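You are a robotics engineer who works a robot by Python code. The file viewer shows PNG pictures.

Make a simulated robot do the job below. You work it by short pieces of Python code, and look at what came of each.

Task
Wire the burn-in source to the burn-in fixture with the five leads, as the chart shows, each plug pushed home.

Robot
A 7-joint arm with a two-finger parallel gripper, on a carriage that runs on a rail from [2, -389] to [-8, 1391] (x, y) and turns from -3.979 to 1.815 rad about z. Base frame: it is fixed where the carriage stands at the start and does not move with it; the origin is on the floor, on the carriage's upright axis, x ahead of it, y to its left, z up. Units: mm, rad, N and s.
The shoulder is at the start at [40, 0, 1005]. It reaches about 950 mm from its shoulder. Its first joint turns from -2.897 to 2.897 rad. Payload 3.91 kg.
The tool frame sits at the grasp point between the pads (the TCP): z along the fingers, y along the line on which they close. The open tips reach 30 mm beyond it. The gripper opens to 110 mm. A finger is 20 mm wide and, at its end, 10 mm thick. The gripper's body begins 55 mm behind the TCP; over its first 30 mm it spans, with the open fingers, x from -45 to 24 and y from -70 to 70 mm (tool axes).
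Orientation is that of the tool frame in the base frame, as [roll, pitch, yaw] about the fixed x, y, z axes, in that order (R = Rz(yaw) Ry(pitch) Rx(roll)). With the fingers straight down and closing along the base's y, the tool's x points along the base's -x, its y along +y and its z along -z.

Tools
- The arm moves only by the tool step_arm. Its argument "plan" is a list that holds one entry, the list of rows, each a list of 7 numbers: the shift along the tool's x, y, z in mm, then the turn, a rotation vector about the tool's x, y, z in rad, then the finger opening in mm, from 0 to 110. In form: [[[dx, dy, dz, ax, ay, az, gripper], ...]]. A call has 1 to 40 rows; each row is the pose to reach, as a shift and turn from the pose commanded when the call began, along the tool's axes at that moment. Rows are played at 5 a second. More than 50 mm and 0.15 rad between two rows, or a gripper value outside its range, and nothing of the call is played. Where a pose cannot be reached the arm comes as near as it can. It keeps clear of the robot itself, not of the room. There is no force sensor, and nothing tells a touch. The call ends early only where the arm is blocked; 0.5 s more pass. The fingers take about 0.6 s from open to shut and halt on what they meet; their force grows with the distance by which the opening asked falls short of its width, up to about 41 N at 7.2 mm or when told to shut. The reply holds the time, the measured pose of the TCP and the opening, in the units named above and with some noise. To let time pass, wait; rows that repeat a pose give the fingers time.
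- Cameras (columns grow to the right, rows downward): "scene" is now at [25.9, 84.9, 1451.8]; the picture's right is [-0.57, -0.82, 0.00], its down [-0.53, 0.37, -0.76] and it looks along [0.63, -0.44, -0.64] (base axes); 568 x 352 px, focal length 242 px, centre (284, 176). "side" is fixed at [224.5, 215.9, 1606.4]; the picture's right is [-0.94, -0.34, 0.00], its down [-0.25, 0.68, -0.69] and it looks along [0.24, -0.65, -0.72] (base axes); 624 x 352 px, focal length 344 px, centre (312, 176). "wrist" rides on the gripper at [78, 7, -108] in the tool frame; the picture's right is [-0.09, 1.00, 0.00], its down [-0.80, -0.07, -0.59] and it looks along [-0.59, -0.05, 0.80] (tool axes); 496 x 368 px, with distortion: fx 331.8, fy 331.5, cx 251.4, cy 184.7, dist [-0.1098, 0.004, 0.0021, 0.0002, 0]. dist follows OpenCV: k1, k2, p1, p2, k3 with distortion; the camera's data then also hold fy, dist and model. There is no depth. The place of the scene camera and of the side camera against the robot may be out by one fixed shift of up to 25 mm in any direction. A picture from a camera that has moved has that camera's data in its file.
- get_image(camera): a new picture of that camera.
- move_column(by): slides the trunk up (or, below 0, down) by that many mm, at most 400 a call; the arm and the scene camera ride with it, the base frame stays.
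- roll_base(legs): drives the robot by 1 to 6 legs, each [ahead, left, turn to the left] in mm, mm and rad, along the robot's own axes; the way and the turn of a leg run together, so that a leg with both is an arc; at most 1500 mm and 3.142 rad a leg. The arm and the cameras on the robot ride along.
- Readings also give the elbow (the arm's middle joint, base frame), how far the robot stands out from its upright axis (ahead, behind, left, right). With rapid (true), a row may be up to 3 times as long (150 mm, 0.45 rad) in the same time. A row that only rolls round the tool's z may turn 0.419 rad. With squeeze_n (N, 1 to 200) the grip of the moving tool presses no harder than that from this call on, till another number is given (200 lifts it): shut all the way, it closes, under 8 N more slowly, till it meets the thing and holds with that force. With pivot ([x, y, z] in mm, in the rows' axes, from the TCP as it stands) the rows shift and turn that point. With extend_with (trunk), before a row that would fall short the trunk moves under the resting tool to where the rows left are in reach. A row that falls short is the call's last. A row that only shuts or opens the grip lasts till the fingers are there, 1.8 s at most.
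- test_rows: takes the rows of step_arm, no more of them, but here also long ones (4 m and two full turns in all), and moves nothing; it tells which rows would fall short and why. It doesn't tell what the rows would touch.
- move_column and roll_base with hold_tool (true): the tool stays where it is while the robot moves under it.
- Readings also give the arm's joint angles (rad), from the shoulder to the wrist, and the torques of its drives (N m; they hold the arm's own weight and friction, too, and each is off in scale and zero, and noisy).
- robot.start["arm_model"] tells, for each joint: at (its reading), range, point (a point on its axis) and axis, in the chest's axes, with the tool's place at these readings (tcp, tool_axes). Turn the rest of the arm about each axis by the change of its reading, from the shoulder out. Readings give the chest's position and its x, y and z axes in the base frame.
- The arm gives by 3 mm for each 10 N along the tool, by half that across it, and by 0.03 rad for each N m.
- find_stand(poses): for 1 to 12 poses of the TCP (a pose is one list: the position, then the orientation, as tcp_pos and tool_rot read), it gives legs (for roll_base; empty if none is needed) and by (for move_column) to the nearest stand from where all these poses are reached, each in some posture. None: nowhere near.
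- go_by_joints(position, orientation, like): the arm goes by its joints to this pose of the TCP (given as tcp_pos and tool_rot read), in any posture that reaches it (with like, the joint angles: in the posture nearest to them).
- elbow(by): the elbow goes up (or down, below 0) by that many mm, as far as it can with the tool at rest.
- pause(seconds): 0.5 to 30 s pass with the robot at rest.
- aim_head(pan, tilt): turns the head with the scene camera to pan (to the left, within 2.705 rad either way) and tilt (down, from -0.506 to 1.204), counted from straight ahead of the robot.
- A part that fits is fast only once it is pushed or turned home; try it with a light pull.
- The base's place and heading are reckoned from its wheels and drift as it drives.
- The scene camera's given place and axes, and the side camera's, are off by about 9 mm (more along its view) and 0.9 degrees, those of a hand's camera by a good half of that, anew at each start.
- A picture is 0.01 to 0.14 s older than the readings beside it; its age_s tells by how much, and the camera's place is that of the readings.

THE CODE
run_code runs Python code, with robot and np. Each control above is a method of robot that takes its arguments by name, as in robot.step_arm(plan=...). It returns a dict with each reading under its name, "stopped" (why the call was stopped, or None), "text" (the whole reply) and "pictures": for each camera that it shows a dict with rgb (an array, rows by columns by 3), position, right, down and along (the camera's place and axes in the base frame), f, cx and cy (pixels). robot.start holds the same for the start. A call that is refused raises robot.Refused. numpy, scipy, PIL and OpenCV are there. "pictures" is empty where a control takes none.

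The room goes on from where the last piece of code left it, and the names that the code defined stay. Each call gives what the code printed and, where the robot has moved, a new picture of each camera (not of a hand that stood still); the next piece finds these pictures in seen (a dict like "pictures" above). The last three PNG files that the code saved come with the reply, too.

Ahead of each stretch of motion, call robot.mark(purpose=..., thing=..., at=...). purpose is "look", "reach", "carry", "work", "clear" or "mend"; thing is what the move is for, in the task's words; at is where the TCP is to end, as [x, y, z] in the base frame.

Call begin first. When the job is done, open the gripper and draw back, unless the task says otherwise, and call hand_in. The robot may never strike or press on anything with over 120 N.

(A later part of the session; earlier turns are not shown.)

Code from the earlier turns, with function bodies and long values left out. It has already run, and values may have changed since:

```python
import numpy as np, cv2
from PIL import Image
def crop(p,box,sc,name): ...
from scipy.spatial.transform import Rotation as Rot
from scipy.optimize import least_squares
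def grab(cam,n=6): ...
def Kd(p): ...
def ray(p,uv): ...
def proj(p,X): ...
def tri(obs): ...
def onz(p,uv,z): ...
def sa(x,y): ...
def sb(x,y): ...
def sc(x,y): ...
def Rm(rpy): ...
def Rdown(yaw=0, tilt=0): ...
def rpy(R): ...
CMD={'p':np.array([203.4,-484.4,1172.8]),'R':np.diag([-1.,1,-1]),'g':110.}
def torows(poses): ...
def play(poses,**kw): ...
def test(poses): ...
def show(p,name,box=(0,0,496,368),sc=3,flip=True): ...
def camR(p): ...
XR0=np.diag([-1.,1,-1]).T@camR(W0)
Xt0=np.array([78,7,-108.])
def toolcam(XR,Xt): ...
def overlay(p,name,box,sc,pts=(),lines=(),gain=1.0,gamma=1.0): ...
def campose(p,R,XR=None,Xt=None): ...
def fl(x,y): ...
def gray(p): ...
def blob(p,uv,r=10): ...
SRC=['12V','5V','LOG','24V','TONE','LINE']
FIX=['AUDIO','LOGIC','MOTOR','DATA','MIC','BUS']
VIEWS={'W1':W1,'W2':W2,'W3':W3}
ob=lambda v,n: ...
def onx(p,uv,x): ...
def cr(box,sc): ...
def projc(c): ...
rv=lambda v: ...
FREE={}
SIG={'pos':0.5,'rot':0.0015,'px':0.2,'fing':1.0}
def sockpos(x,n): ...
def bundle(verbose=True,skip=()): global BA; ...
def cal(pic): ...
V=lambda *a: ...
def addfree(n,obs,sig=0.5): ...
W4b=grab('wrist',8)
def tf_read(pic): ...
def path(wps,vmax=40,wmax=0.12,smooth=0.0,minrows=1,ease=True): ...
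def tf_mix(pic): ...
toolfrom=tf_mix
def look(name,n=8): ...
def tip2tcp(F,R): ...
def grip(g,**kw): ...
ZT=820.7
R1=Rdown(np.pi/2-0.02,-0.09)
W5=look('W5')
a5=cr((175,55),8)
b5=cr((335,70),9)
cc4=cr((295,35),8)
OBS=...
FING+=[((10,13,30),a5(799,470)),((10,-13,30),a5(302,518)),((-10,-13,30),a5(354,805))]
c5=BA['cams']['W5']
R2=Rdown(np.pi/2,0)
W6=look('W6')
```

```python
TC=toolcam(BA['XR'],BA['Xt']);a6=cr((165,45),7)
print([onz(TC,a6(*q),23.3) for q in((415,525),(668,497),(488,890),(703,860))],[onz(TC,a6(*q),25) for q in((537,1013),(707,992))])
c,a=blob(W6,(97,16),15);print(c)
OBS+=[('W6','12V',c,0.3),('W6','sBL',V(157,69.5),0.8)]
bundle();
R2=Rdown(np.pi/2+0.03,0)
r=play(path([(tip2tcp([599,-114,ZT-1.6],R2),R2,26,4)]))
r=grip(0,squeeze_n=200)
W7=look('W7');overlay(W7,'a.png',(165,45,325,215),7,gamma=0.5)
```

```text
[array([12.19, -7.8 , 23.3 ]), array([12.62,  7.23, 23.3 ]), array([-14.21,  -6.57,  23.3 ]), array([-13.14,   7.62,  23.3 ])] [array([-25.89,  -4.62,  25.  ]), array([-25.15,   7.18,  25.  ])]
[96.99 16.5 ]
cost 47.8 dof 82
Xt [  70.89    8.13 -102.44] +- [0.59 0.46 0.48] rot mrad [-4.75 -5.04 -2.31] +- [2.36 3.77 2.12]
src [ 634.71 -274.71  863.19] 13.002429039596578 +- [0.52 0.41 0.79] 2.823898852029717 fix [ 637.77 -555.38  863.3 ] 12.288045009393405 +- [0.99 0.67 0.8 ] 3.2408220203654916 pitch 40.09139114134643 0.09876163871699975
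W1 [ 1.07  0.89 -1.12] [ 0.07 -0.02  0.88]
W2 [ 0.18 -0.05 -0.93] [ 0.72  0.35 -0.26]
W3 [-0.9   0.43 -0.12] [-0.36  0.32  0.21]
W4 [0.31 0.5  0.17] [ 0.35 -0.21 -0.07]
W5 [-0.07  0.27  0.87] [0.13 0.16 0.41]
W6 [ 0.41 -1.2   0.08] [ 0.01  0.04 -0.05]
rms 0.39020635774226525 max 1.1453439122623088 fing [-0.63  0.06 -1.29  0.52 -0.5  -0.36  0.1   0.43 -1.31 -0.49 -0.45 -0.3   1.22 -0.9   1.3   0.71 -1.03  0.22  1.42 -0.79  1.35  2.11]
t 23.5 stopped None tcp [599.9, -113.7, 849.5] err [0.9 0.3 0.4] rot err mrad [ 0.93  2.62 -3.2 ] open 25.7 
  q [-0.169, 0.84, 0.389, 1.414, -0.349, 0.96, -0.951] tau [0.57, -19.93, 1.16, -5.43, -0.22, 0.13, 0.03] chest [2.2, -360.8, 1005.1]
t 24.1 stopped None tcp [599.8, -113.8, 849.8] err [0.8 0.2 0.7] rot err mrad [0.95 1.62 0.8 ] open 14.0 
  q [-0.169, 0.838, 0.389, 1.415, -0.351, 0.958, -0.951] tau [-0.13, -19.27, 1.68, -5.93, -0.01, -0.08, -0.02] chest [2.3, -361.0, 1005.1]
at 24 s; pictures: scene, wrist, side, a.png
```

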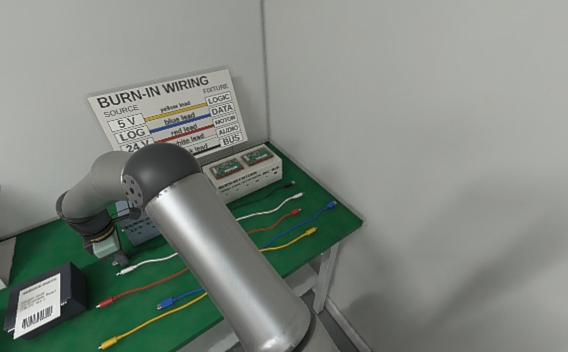

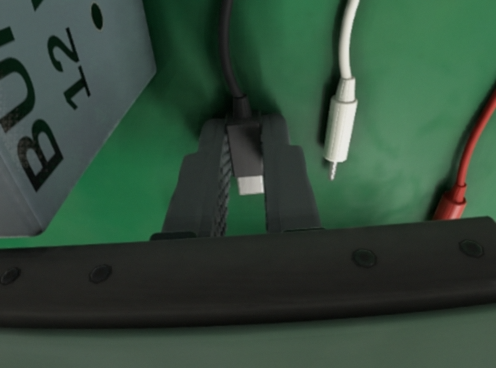

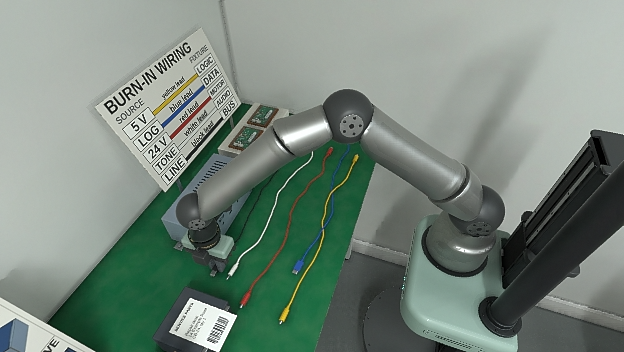

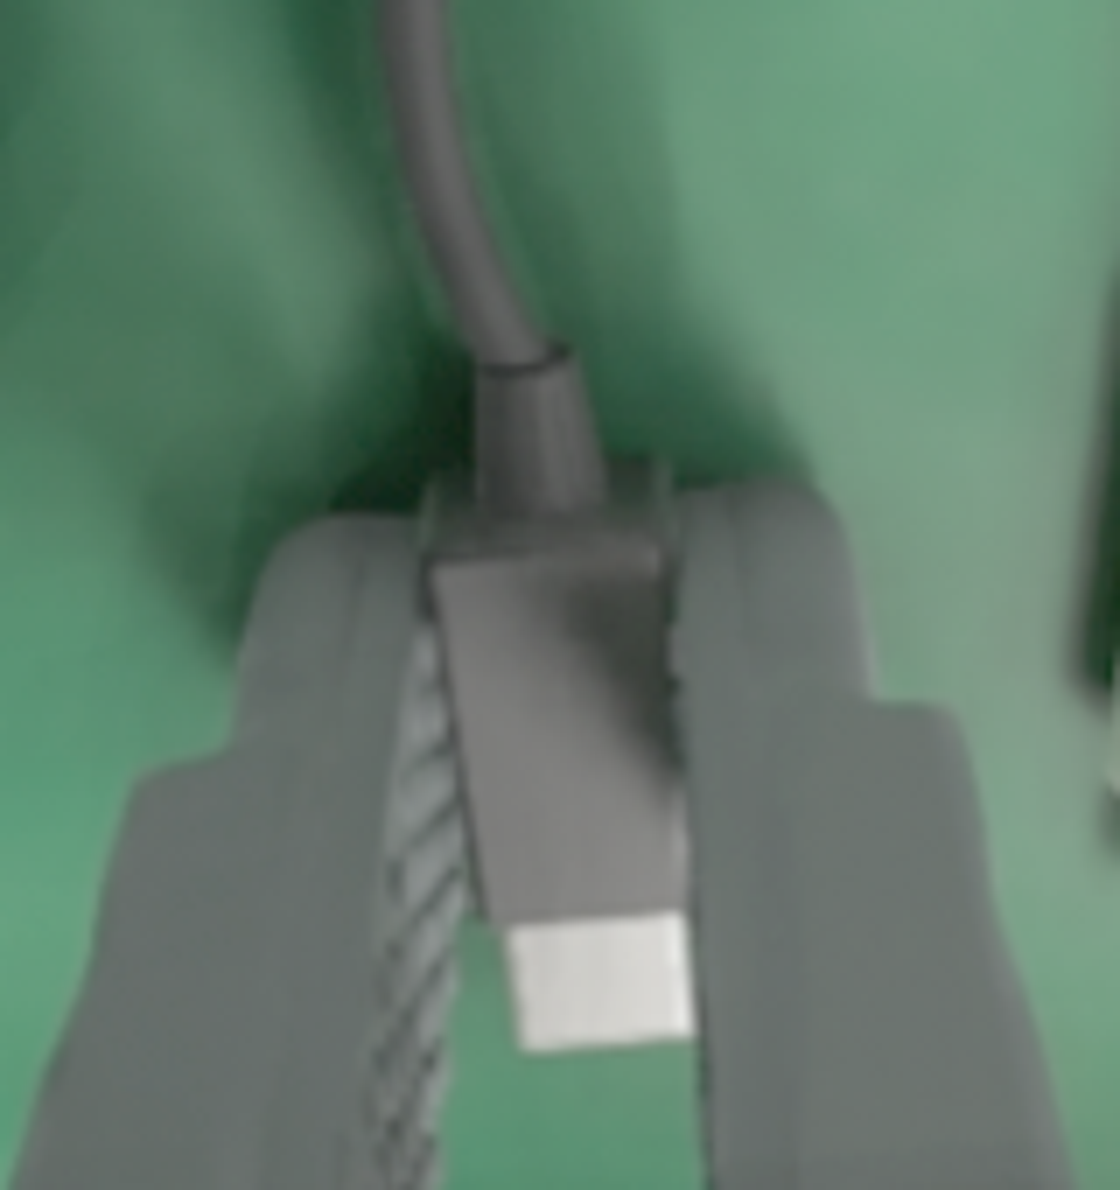

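```python
TC=toolcam(BA['XR'],BA['Xt'])
print([onz(TC,a6(*q),19) for q in((425,570),(675,545),(490,925))],[onz(TC,a6(*q),20.5) for q in((524,1053),(697,1036),(508,927),(682,912))])
ZT=819.6
def sock(n): return sockpos(BA['x'],n)
def boxyaw(n): return BA['x'][9] if n in SRC else BA['x'][13]
def prepose(n,tip,gap):
    R=Rdown(boxyaw(n),0);return sock(n)+R@V(gap,0,0)-R@tip,R
TIP=V(-24.8,0,24.5)
p,R=prepose('LINE',TIP,8);print(p)
robot.mark(purpose="carry",thing="black lead's plug to LINE",at=list(p))
ps=path([([592,-118,905],Rdown(np.pi/2-0.15),0,25),([565,-200,935],Rdown(0.4),0),([565,-350,915],R,0),(p-V(20,0,0),R,0,25),(p,R,0,12)],smooth=1.2)
print(len(ps));r=play(ps)
W8=look('W8');show(W8,'a.png');overlay(W8,'b.png',(165,105,325,245),7,gamma=0.6)
```

```text
[array([11.33, -7.08, 19.  ]), array([11.61,  7.42, 19.  ]), array([-14.03,  -6.26,  19.  ])] [array([-25.81,  -5.4 ,  20.5 ]), array([-25.42,   6.33,  20.5 ]), array([-15.34,  -5.3 ,  20.5 ]), array([-15.18,   6.02,  20.5 ])]
[ 603.22 -375.36  887.69]
20
t 28.6 stopped None tcp [602.8, -375.4, 885.6] err [-0.42 -0.04 -2.09] rot err mrad [-3.59 -0.05  0.59] open 14.1 
  q [0.044, 0.637, 0.019, 1.613, -0.017, 0.892, -0.028] tau [-0.69, -19.99, -0.54, -7.54, -0.07, -0.04, 0.04] chest [2.6, -360.8, 1005.0]
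at 29 s; pictures: scene, wrist, side, a.png, b.png
```

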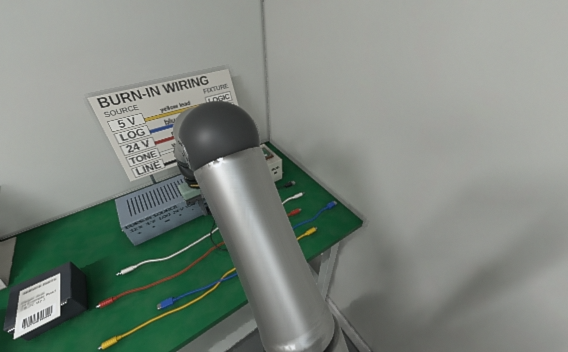

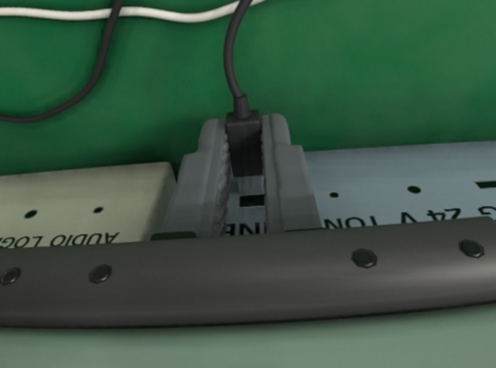

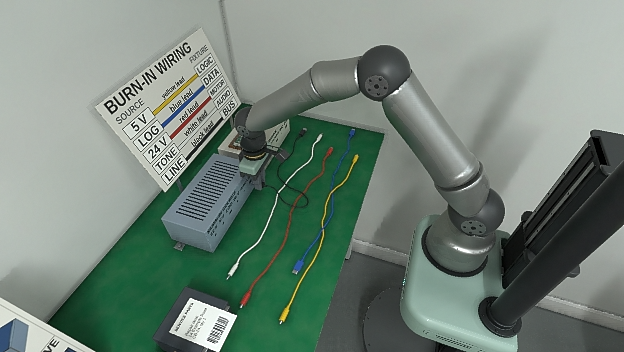

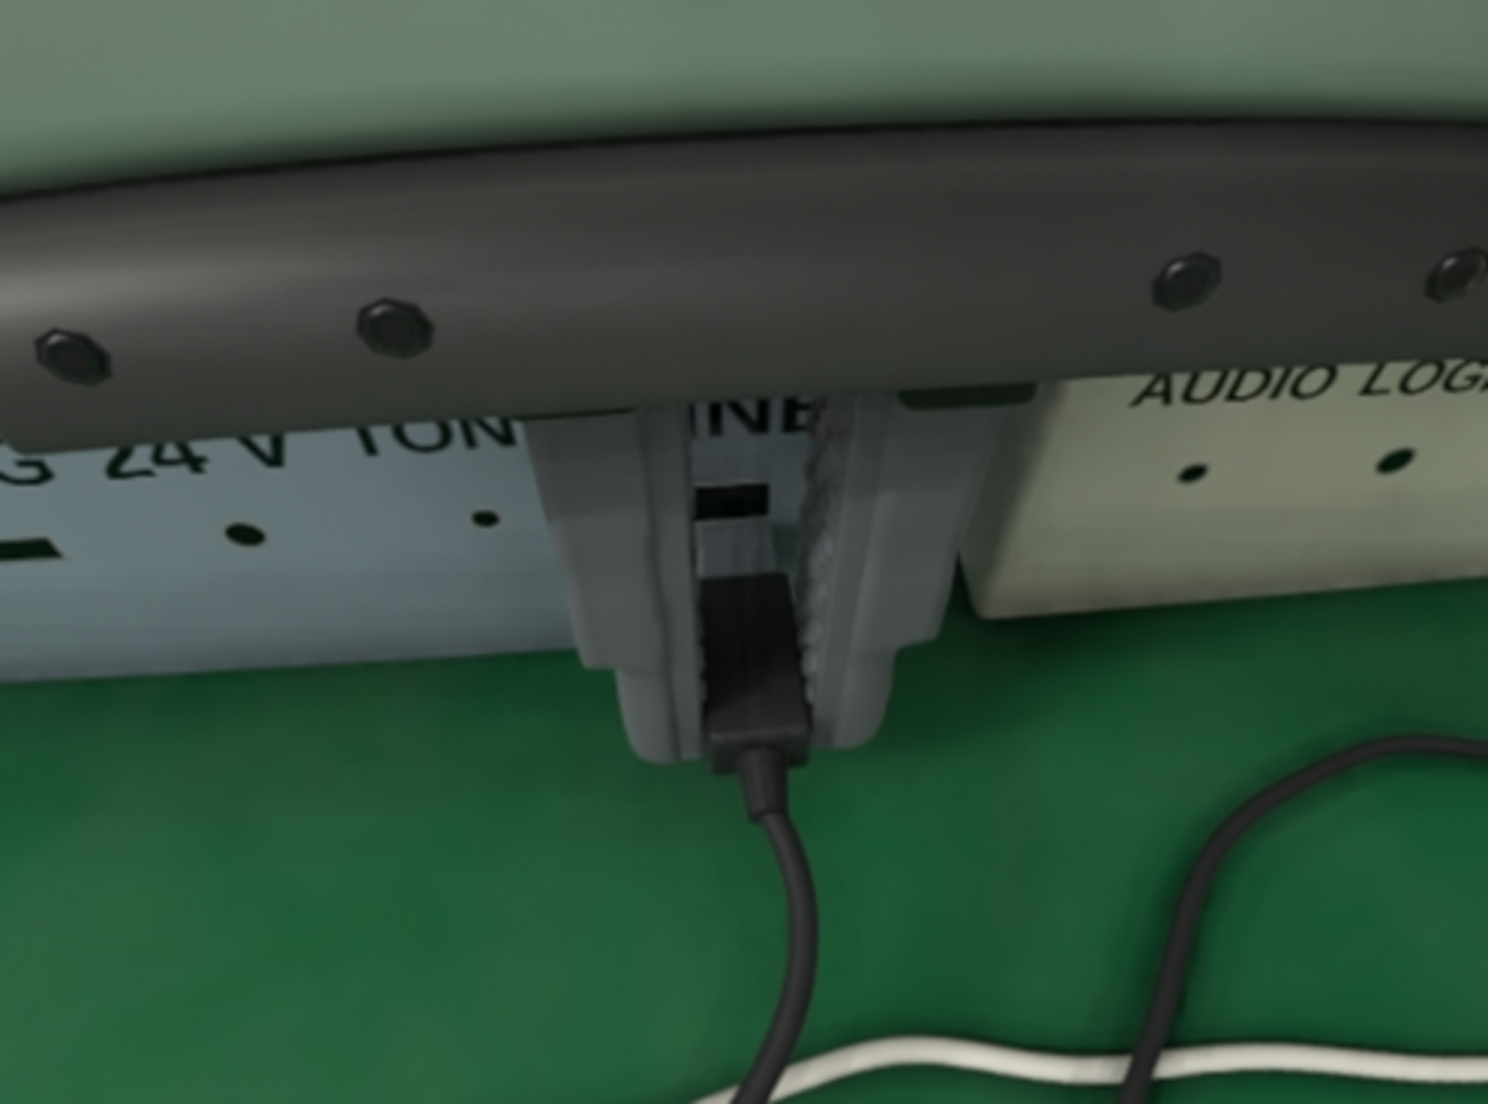

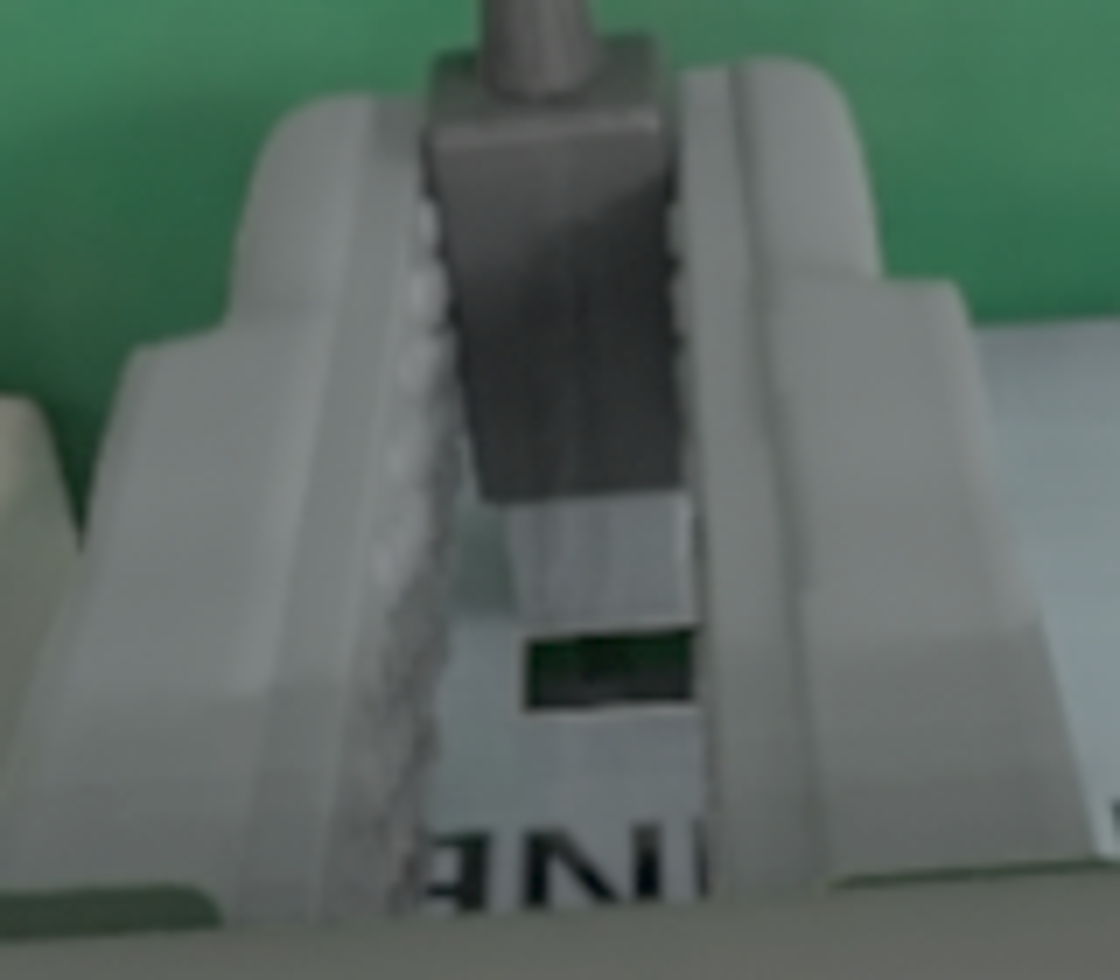

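```python
def bundle(verbose=True,skip=()):
    global BA
    vs=[v for v in VIEWS if v not in skip and any(o[0]==v for o in OBS)];fs=list(FREE)
    T={v:toolfrom(VIEWS[v]) for v in vs};N0=16
    x0=np.r_[np.zeros(6),634,-275,863,0,637,-555,863,0,40,0,np.zeros(6*len(vs)),np.ravel([FREE[f] for f in fs])]
    def tool(x,v):
        i=N0+6*vs.index(v);p,R=T[v];return p+x[i:i+3],rv(x[i+3:i+6])@R
    def cam(x,v):
        p,R=tool(x,v);return p+R@(Xt0+x[:3]),R@rv(x[3:6])@XR0
    O=[o for o in OBS if o[0] in vs];vi=np.array([vs.index(o[0]) for o in O]);names=SRC+FIX+fs;pi=np.array([names.index(o[1]) for o in O])
    UV=np.array([o[2] for o in O]);SG=np.array([o[3] if len(o)>3 else SIG['px'] for o in O])[:,None]
    FP=np.array([f[0] for f in FING],float);FU=np.array([f[1] for f in FING])
    def res(x):
        C=[cam(x,v) for v in vs];Cp=np.array([c[0] for c in C]);CR=np.array([c[1] for c in C])
        P=np.vstack([[sockpos(x,n) for n in SRC+FIX],x[N0+6*len(vs):].reshape(-1,3)])
        out=[((projc(np.einsum('nij,ni->nj',CR[vi],P[pi]-Cp[vi]))-UV)/SG).ravel()]
        F=FP.copy();F[:,1]+=np.sign(F[:,1])*x[15]
        out.append(((projc((F-Xt0-x[:3])@(rv(x[3:6])@XR0))-FU)/SIG['fing']).ravel())
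        out+=[x[:3]/6,x[3:6]/0.01,[(x[14]-40)/SIG.get('pitch',0.5),(x[8]-x[12])/0.1,x[15]/1]]
        for j,v in enumerate(vs):
            k=4 if v in('W0','W1') else 1
            out+=[x[N0+6*j:N0+3+6*j]/SIG['pos']/k,x[N0+3+6*j:N0+6+6*j]/SIG['rot']/k]
        return np.concatenate(out)
    s=least_squares(res,x0,x_scale='jac');x=s.x;cov=np.linalg.inv(s.jac.T@s.jac);sd=np.sqrt(np.diag(cov))
    BA=dict(x=x,XR=rv(x[3:6])@XR0,Xt=Xt0+x[:3],cams={v:toolcam(cam(x,v)[1],cam(x,v)[0]) for v in vs},tools={v:tool(x,v) for v in vs},free={f:x[N0+6*len(vs)+3*i:][:3] for i,f in enumerate(fs)},res=s.fun,sd=sd,O=O)
    n=2*len(O);rr=s.fun[:n].reshape(-1,2)*SG
    if verbose:
        print('cost',round(2*s.cost,1),'dof',len(s.fun)-len(x),'Xt',BA['Xt'],'+-',sd[:3],'rot',x[3:6]*1e3,'gap',round(x[15],2))
        print('src',x[6:9],round(x[9]*1e3,1),'fix',x[10:13],round(x[13]*1e3,1),'pitch',round(x[14],3),round(sd[14],3))
        for j,v in list(enumerate(vs))[-(verbose if verbose>1 else 1):]: print(v,x[N0+6*j:N0+3+6*j],x[N0+3+6*j:N0+6+6*j]*1e3,[(o[1],tuple(np.round(e,2).tolist())) for o,e in zip(O,rr) if o[0]==v])
    return BA
def addsocks(v,names,r=11,sig=0.15):
    c=cal(VIEWS[v])
    for n in names:
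        uv=proj(c,sock(n))[0]
        try: q,a=blob(VIEWS[v],uv,r)
        except Exception as e: print('  no',n,uv);continue
        if np.linalg.norm(q-uv)>9: print('  far',n,uv,q);continue
        OBS[:]=[o for o in OBS if not(o[0]==v and o[1]==n)]+[(v,n,q,sig)];print('  ',n,q,q-uv,round(a,1))
addsocks('W8',['TONE','24V','AUDIO','LOGIC'])
SIG['fing']=0.6
for sp in(0.5,0.02):
    SIG['pitch']=sp;bundle(3)
    p,R=BA['tools']['W8'];TC=toolcam(BA['XR'],BA['Xt'])
    print('socket in tool',R.T@(sock('LINE')-p),'tip',[onz(TC,a6(*q),20.5) for q in((524,1053),(697,1036))],'rot',Rot.from_matrix(R@Rdown(boxyaw('LINE')).T).as_rotvec()*1e3)
# hole sizes from areas
for v,n in(('W2','BUS'),('W2','DATA'),('W2','MIC'),('W2','MOTOR'),('W2','LOGIC'),('W2','AUDIO'),('W3','LINE'),('W3','LOG')):
    c=BA['cams'][v];s_=sock(n);q=proj(c,np.array([s_,s_+V(0,1,0),s_+V(0,0,1)]));J=abs(np.cross(q[1]-q[0],q[2]-q[0]))
    a=blob(VIEWS[v],q[0],13)[1]/J;print(n,round(a,1),'dia',round(2*np.sqrt(a/np.pi),2))
def rect(v,n,half=12,res=0.05):
    c=BA['cams'][v];s_=sock(n);g=np.arange(-half,half,res);Y,Z=np.meshgrid(-g,-g);yw=boxyaw(n)
    P=s_+Y[...,None]*V(-np.sin(yw),np.cos(yw),0)+Z[...,None]*V(0,0,1);uv=proj(c,P.reshape(-1,3)).reshape(*Y.shape,2).astype(np.float32)
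    return cv2.remap(VIEWS[v]['rgb'],uv[...,0],uv[...,1],cv2.INTER_CUBIC)
im=np.vstack([np.hstack([rect('W2',n) for n in('BUS','DATA','MOTOR')]),np.hstack([rect('W3','LINE'),rect('W8','LINE'),rect('W8','TONE')])])
Image.fromarray((255*(im/255)**0.6).astype(np.uint8)).save('a.png')
```

```text
TONE [333.65 194.53] [ 0.05 -2.89] 33.8
   24V [413.78 189.2 ] [-0.09 -2.62] 71.1
   AUDIO [ 97.87 209.62] [ 0.99 -2.74] 38.1
   LOGIC [ 30.3 213.8] [ 1.18 -2.72] 62.9
cost 44.5 dof 90 Xt [  72.13    8.77 -104.18] +- [0.56 0.31 0.47] rot [-2.44 -7.44  0.9 ] gap 0.87
src [ 633.6  -275.37  864.65] 7.2 fix [ 635.74 -555.58  864.66] 8.8 pitch 40.053 0.086
W5 [-0.28  0.43  0.59] [0.11 0.11 0.26] [('kh1', (0.12, 0.2)), ('kh2', (0.19, 0.15)), ('kb1', (-0.79, -0.15)), ('kbb', (-0.28, -0.47)), ('sBL', (0.31, -0.48)), ('12V', (-0.01, 0.0)), ('wr', (-0.01, 0.03)), ('wb', (-0.0, 0.0))]
W6 [ 0.15 -0.84 -0.02] [ 0.02  0.03 -0.07] [('12V', (-0.02, -0.03)), ('sBL', (0.04, -0.06))]
W8 [ 0.45 -0.7   0.38] [ 0.54 -0.1  -0.72] [('TONE', (-0.04, 0.04)), ('24V', (0.02, 0.0)), ('AUDIO', (0.01, -0.03)), ('LOGIC', (-0.0, -0.0))]
socket in tool [-31.29   0.07  22.08] tip [array([-26.4 ,  -5.58,  20.5 ]), array([-26.02,   6.34,  20.5 ])] rot [-2.76 -0.82  7.17]
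cost 44.8 dof 90 Xt [  72.23    8.78 -104.18] +- [0.54 0.31 0.47] rot [-2.46 -7.98  1.04] gap 0.87
src [ 633.45 -275.42  864.89] 6.9 fix [ 635.52 -555.3   864.9 ] 8.6 pitch 40.003 0.019
W5 [-0.32  0.32  0.62] [0.14 0.12 0.23] [('kh1', (0.13, 0.21)), ('kh2', (0.2, 0.16)), ('kb1', (-0.78, -0.14)), ('kbb', (-0.28, -0.47)), ('sBL', (0.3, -0.49)), ('12V', (-0.02, -0.01)), ('wr', (-0.01, 0.03)), ('wb', (-0.0, 0.01))]
W6 [ 0.15 -0.93 -0.02] [ 0.03  0.03 -0.09] [('12V', (-0.02, -0.04)), ('sBL', (0.06, -0.04))]
W8 [ 0.4  -0.64  0.44] [ 0.55 -0.1  -0.79] [('TONE', (-0.03, 0.04)), ('24V', (0.02, 0.01)), ('AUDIO', (-0.0, -0.03)), ('LOGIC', (-0.0, -0.01))]
socket in tool [-31.14   0.09  21.89] tip [array([-26.41,  -5.58,  20.5 ]), array([-26.03,   6.34,  20.5 ])] rot [-2.74 -0.82  7.4 ]
BUS 114.4 dia 12.07
DATA 74.3 dia 9.73
MIC 16.5 dia 4.59
MOTOR 33.2 dia 6.5
LOGIC 33.0 dia 6.49
AUDIO 16.1 dia 4.53
LINE 107.1 dia 11.68
LOG 64.7 dia 9.08
at 29 s; pictures: a.png
```

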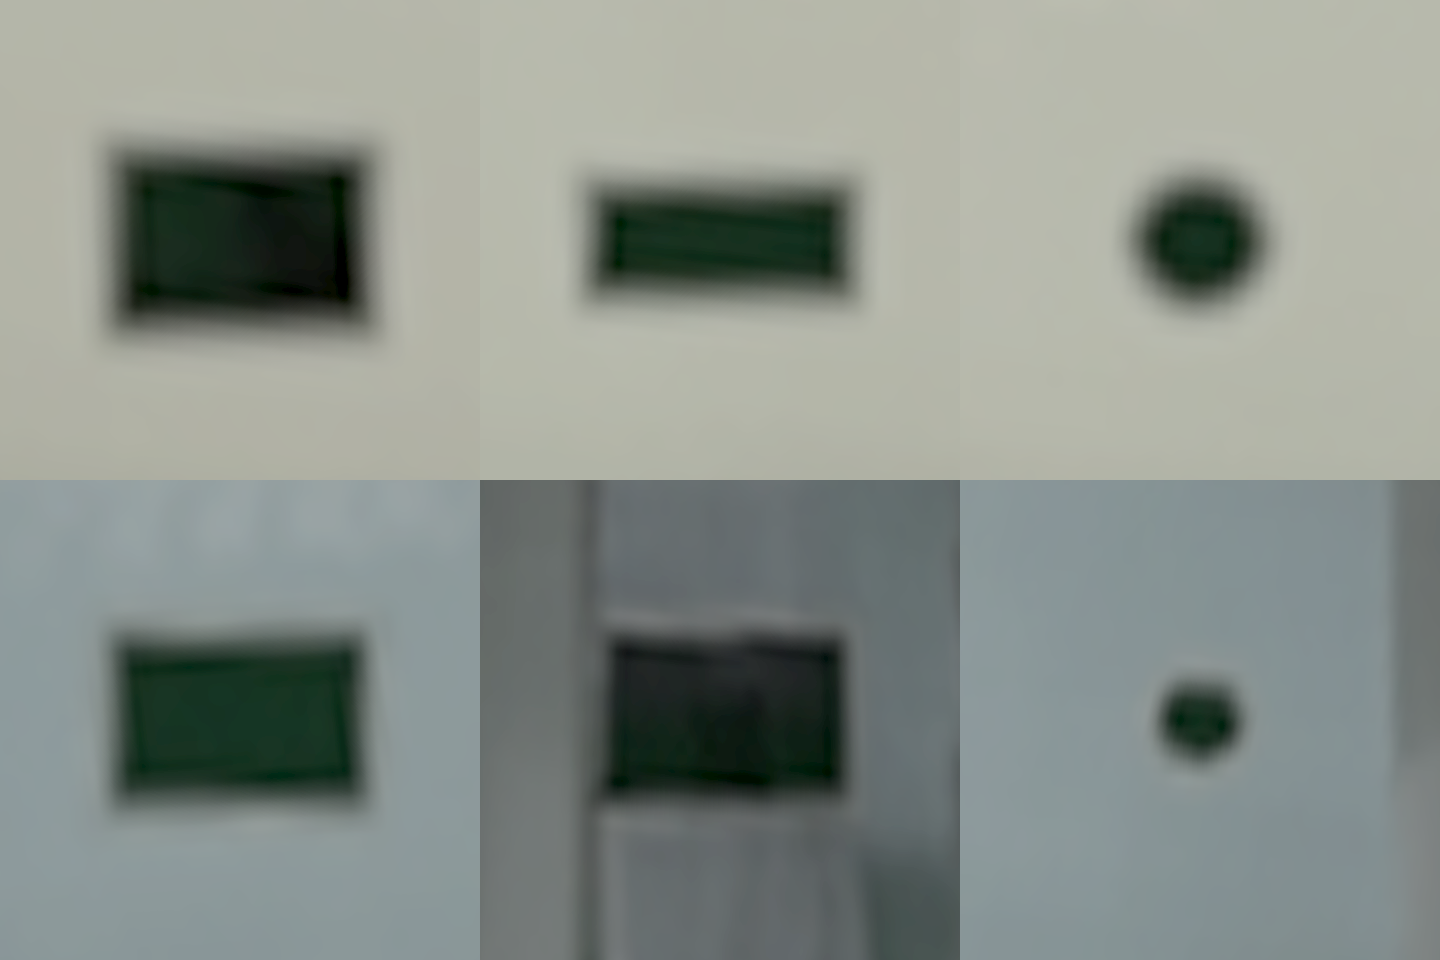

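```python
SIG['pitch']=0.05
def status(v,n,tip,Rp=np.eye(3)):
    p,R=BA['tools'][v];Rb=rv([0,0,boxyaw(n)]);e=Rb.T@(p+R@tip-sock(n));w=Rot.from_matrix(R@Rp@Rdown(boxyaw(n)).T).as_rotvec()
    print('tip-socket (in,left,up)',e,'rot mrad',w*1e3);return e,w
def corrected(v,n,tip,x,Rp=np.eye(3),krot=1.0):
    """commanded pose that brings the plug's tip to depth x on the socket's axis"""
    e,w=status(v,n,tip,Rp);Rb=rv([0,0,boxyaw(n)])
    Rn=rv(-krot*w)@CMD['R'];t=CMD['p']+CMD['R']@tip+Rb@(V(x,0,0)-e)
    return t-Rn@tip,Rn
TIP=V(-26.2,0.3,24.5)
p,R=corrected('W8','LINE',TIP,-2)
r=play(path([(p,R,0,3)]))
W9=look('W9');addsocks('W9',['TONE','24V','AUDIO','LOGIC']);bundle();status('W9','LINE',TIP)
overlay(W9,'a.png',(215,150,285,225),14,gamma=0.6)
```

```text
tip-socket (in,left,up) [-4.94  0.16 -2.61] rot mrad [-2.74 -0.82  7.4 ]
t 29.2 stopped None tcp [606.3, -375.5, 889.5] err [ 0.12 -0.13 -0.82] rot err mrad [-1.19  6.2  -0.01] open 14.1 
  q [0.045, 0.642, 0.019, 1.593, -0.012, 0.913, -0.023] tau [-0.57, -20.11, -0.42, -7.35, -0.14, -0.06, 0.04] chest [2.5, -360.8, 1005.0]
   TONE [333.06 186.55] [ 2.71 -0.43] 31.1
   24V [413.25 180.42] [ 2.83 -0.51] 69.3
   AUDIO [ 97.54 204.51] [1.75 0.  ] 35.5
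   LOGIC [ 30.11 209.63] [1.34 0.05] 60.4
cost 48.1 dof 98 Xt [  72.09    8.69 -104.04] +- [0.53 0.26 0.45] rot [-2.91 -7.65  0.84] gap 0.83
src [ 633.47 -275.18  864.79] 7.3 fix [ 635.66 -555.11  864.8 ] 8.8 pitch 40.008 0.043
W9 [ 0.3  -0.99 -0.25] [ 0.24  0.   -0.59] [('TONE', (-0.01, 0.02)), ('24V', (-0.01, 0.01)), ('AUDIO', (-0.01, -0.04)), ('LOGIC', (0.01, 0.01))]
tip-socket (in,left,up) [-2.23  0.24 -0.32] rot mrad [ 2.07  6.69 -1.82]
at 29 s; pictures: scene, wrist, side, a.png
```

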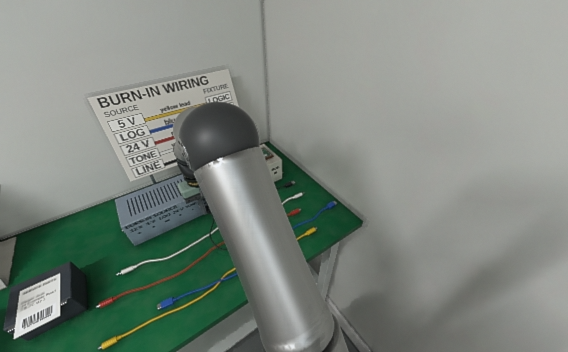

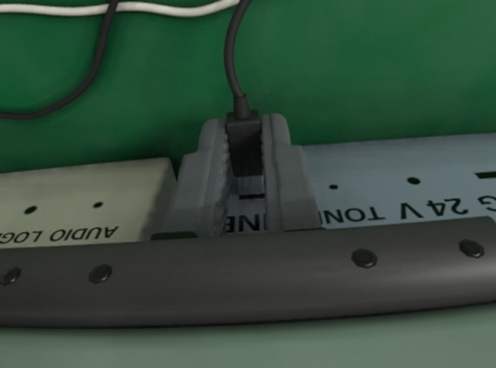

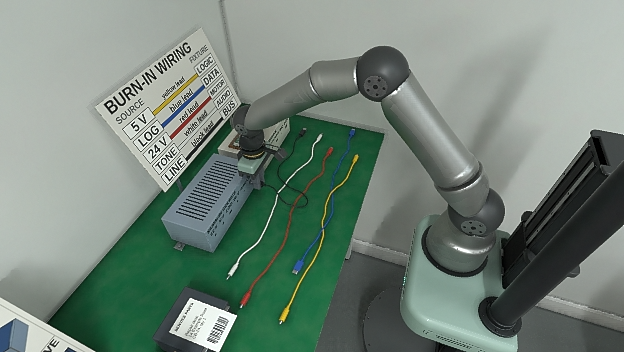

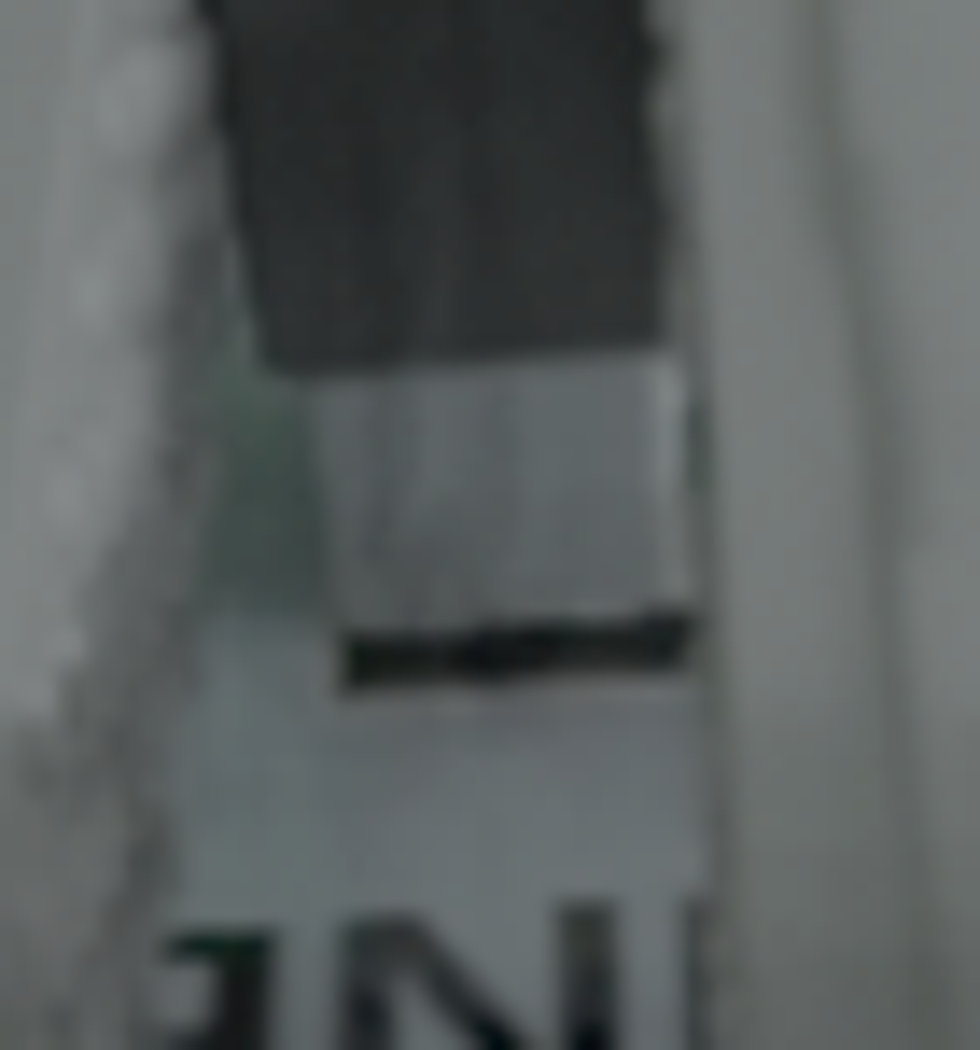

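```python
p,R=corrected('W9','LINE',TIP,3,krot=0.5)
robot.mark(purpose="work",thing="black lead's plug into LINE",at=list(p+V(8,0,0)))
r=play(path([(p,R,0,2)]))
W10=look('W10');addsocks('W10',['TONE','24V','AUDIO','LOGIC']);bundle();status('W10','LINE',TIP)
overlay(W10,'a.png',(215,150,285,225),14,gamma=0.6)
```

```text
tip-socket (in,left,up) [-2.23  0.24 -0.32] rot mrad [ 2.07  6.69 -1.82]
t 30.4 stopped None tcp [609.3, -375.8, 889.8] err [-2.03 -0.23 -0.75] rot err mrad [2.89 1.56 1.09] open 14.1 
  q [0.047, 0.651, 0.021, 1.58, -0.01, 0.913, -0.026] tau [0.08, -21.54, -0.45, -8.95, -0.08, -0.73, -0.02] chest [2.3, -360.8, 1005.0]
   TONE [333.59 178.35] [-0.22 -0.74] 30.7
   24V [415.08 172.33] [ 0.26 -0.62] 69.1
   AUDIO [ 94.25 197.11] [-0.88 -0.53] 35.6
   LOGIC [ 26.   202.65] [-0.86 -0.53] 60.5
cost 50.1 dof 106 Xt [  72.11    8.78 -104.06] +- [0.53 0.24 0.44] rot [-2.49 -7.72  1.18] gap 0.84
src [ 633.34 -275.23  864.89] 6.7 fix [ 635.51 -555.13  864.9 ] 8.7 pitch 40.007 0.043
W10 [ 0.49  0.16 -0.23] [-0.46 -0.03 -0.38] [('TONE', (0.06, 0.06)), ('24V', (-0.06, -0.04)), ('AUDIO', (0.04, -0.02)), ('LOGIC', (-0.04, 0.01))]
tip-socket (in,left,up) [ 2.62  0.16 -0.21] rot mrad [ 4.21 -0.62  0.26]
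at 30 s; pictures: scene, wrist, side, a.png
```

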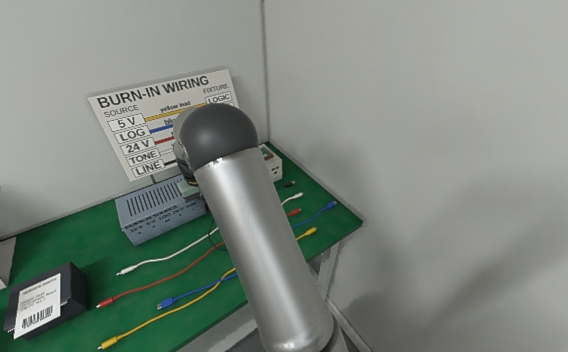

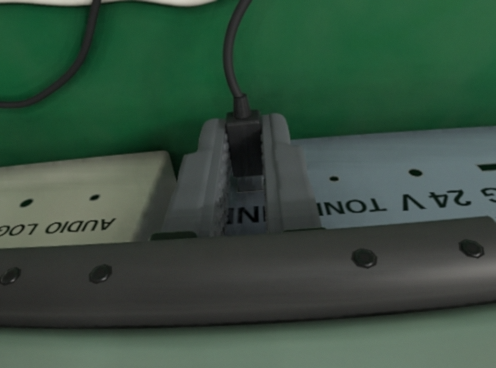

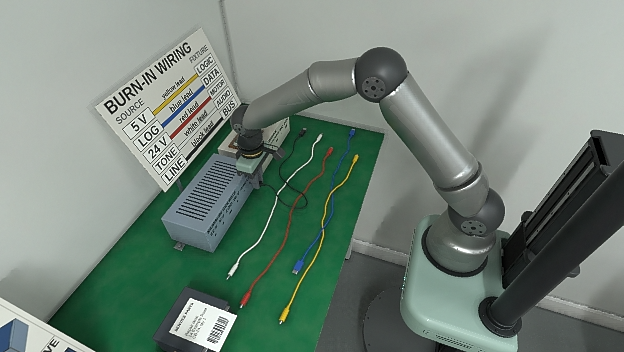

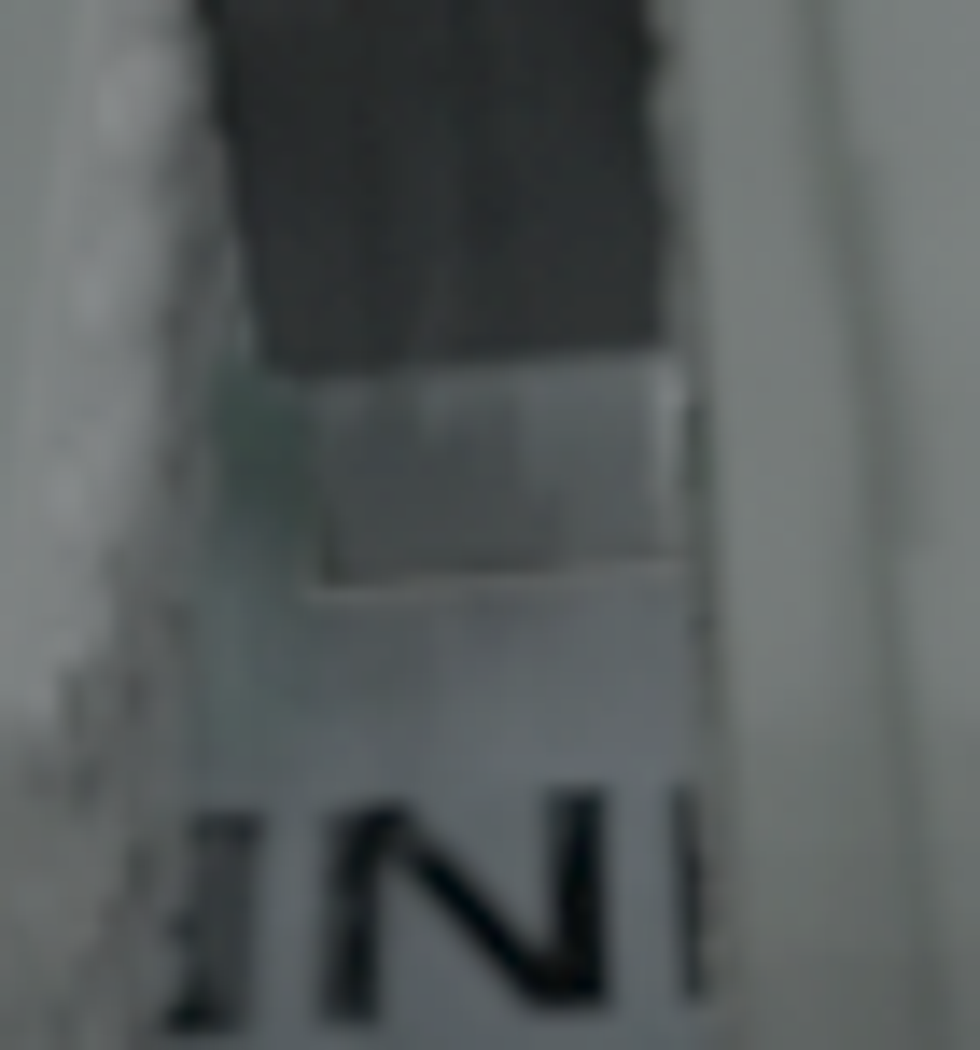

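```python
def slide(n,d,step=3,g=0):
    Rb=rv([0,0,boxyaw(n)]);return play(path([(CMD['p']+Rb@V(d,0,0),CMD['R'],g,step)],ease=False))
r=slide('LINE',12.3)
W11=look('W11');addsocks('W11',['TONE','24V','AUDIO','LOGIC']);bundle();status('W11','LINE',TIP)
overlay(W11,'a.png',(205,105,295,225),9,gamma=0.5)
```

```text
t 31.6 stopped None tcp [619.7, -375.9, 890.2] err [-3.93 -0.41 -0.35] rot err mrad [ 3.83 12.56 -1.93] open 14.1 
  q [0.045, 0.679, 0.021, 1.529, -0.01, 0.946, -0.026] tau [-1.24, -21.26, -0.51, -12.41, -0.04, -2.72, 0.02] chest [1.9, -361.2, 1004.5]
   TONE [334.77 162.38] [ 0.31 -0.17] 30.9
   24V [418.72 156.1 ] [ 0.22 -0.14] 68.6
   AUDIO [ 87.52 182.78] [ 0.28 -0.43] 33.6
   LOGIC [ 17.67 189.26] [ 0.26 -0.46] 56.2
cost 50.5 dof 114 Xt [  72.09    8.79 -104.07] +- [0.52 0.22 0.44] rot [-2.44 -7.58  1.2 ] gap 0.84
src [ 633.35 -275.21  864.86] 6.7 fix [ 635.46 -555.12  864.87] 8.6 pitch 40.006 0.043
W11 [ 0.05 -0.13  0.09] [-0.32 -0.01  0.56] [('TONE', (-0.02, -0.03)), ('24V', (0.01, 0.0)), ('AUDIO', (0.01, 0.02)), ('LOGIC', (-0.0, 0.01))]
tip-socket (in,left,up) [11.79  0.13 -0.31] rot mrad [ 5.54  8.74 -0.26]
at 32 s; pictures: scene, wrist, side, a.png
```

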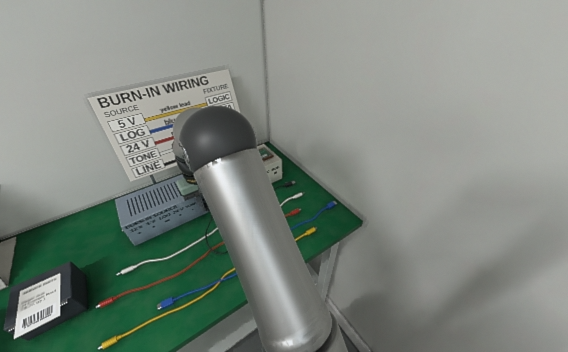

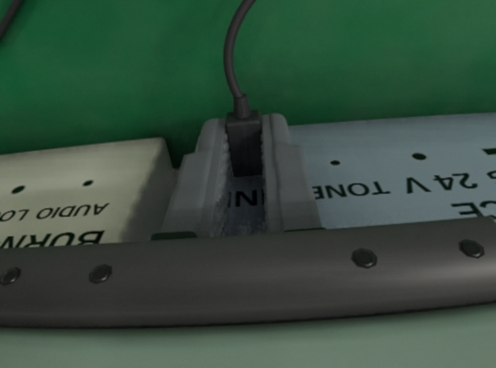

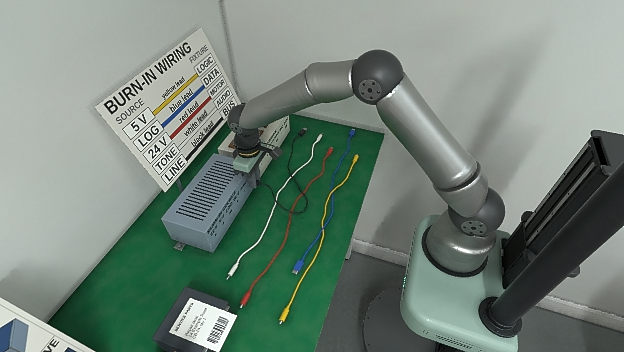

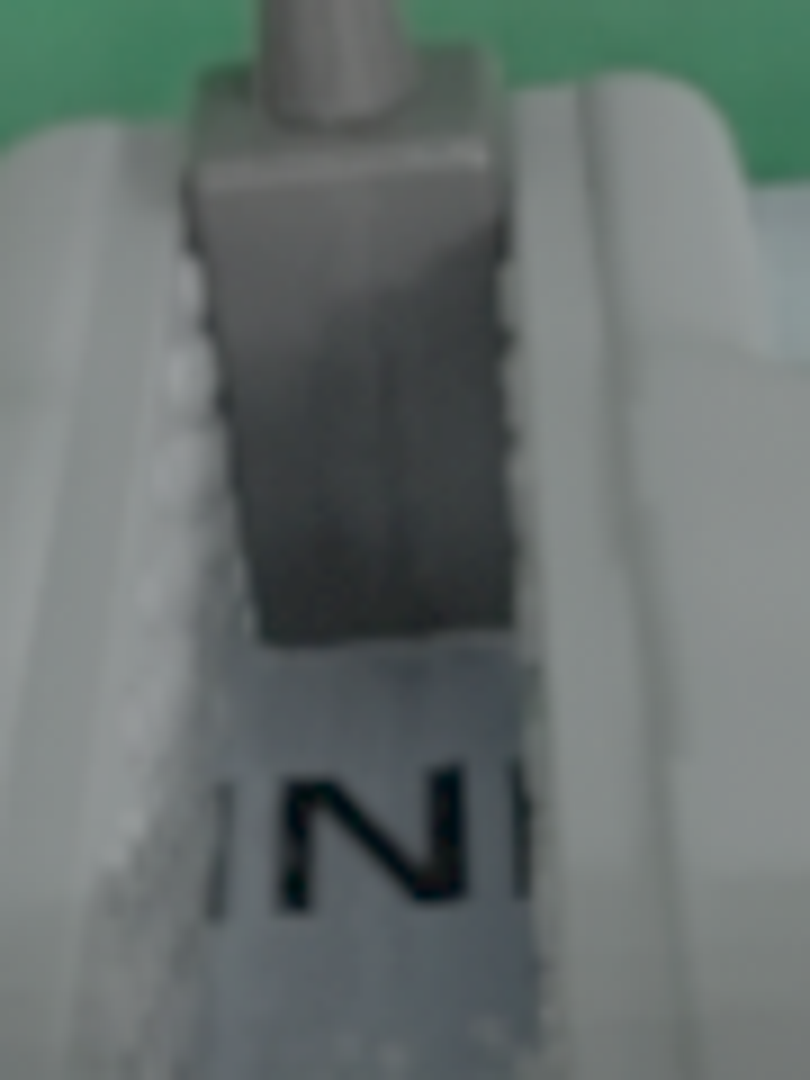

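```python
NB=['TONE','24V','AUDIO','LOGIC']
def check(name,n,tip,nb,quiet=True):
    look(name)
    import io,contextlib
    with contextlib.redirect_stdout(io.StringIO()) as f: addsocks(name,nb);bundle()
    if not quiet: print(f.getvalue())
    else: print('   res',f.getvalue().strip().split('\n')[-1].split('] [(')[-1][:200])
    return status(name,n,tip)
r=slide('LINE',1.5);e,w=check('W12','LINE',TIP,NB)
r=slide('LINE',-5.8,2);e,w=check('W13','LINE',TIP,NB)
Image.fromarray(np.hstack([overlay(VIEWS[k],None,(215,105,285,225),7,gamma=0.5) for k in('W11','W12','W13')])).save('a.png')
```

```text
t 32.0 stopped None tcp [619.9, -375.8, 890.2] err [-5.23 -0.32 -0.35] rot err mrad [ 3.83 13.56 -3.93] open 14.0 
  q [0.045, 0.681, 0.021, 1.524, -0.01, 0.951, -0.024] tau [-1.34, -21.7, -0.28, -13.81, -0.02, -3.79, 0.05] chest [1.6, -361.2, 1004.5]
   res 'TONE', (-0.02, -0.02)), ('24V', (0.01, -0.0)), ('AUDIO', (0.01, 0.01)), ('LOGIC', (0.01, 0.0))]
tip-socket (in,left,up) [11.82  0.13 -0.3 ] rot mrad [ 5.22 11.09 -1.73]
t 33.0 stopped None tcp [619.5, -375.8, 889.9] err [ 0.17 -0.29 -0.65] rot err mrad [ 1.88  3.55 -1.92] open 14.0 
  q [0.045, 0.67, 0.019, 1.541, -0.01, 0.929, -0.024] tau [-0.83, -21.0, -0.68, -8.05, -0.09, -0.11, 0.0] chest [1.9, -360.8, 1004.2]
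   res 'TONE', (-0.03, 0.0)), ('24V', (0.02, 0.01)), ('AUDIO', (-0.01, -0.01)), ('LOGIC', (0.02, -0.01))]
tip-socket (in,left,up) [11.83  0.17 -0.21] rot mrad [ 4.53 -0.9  -2.26]
at 33 s; pictures: scene, wrist, side, a.png
```

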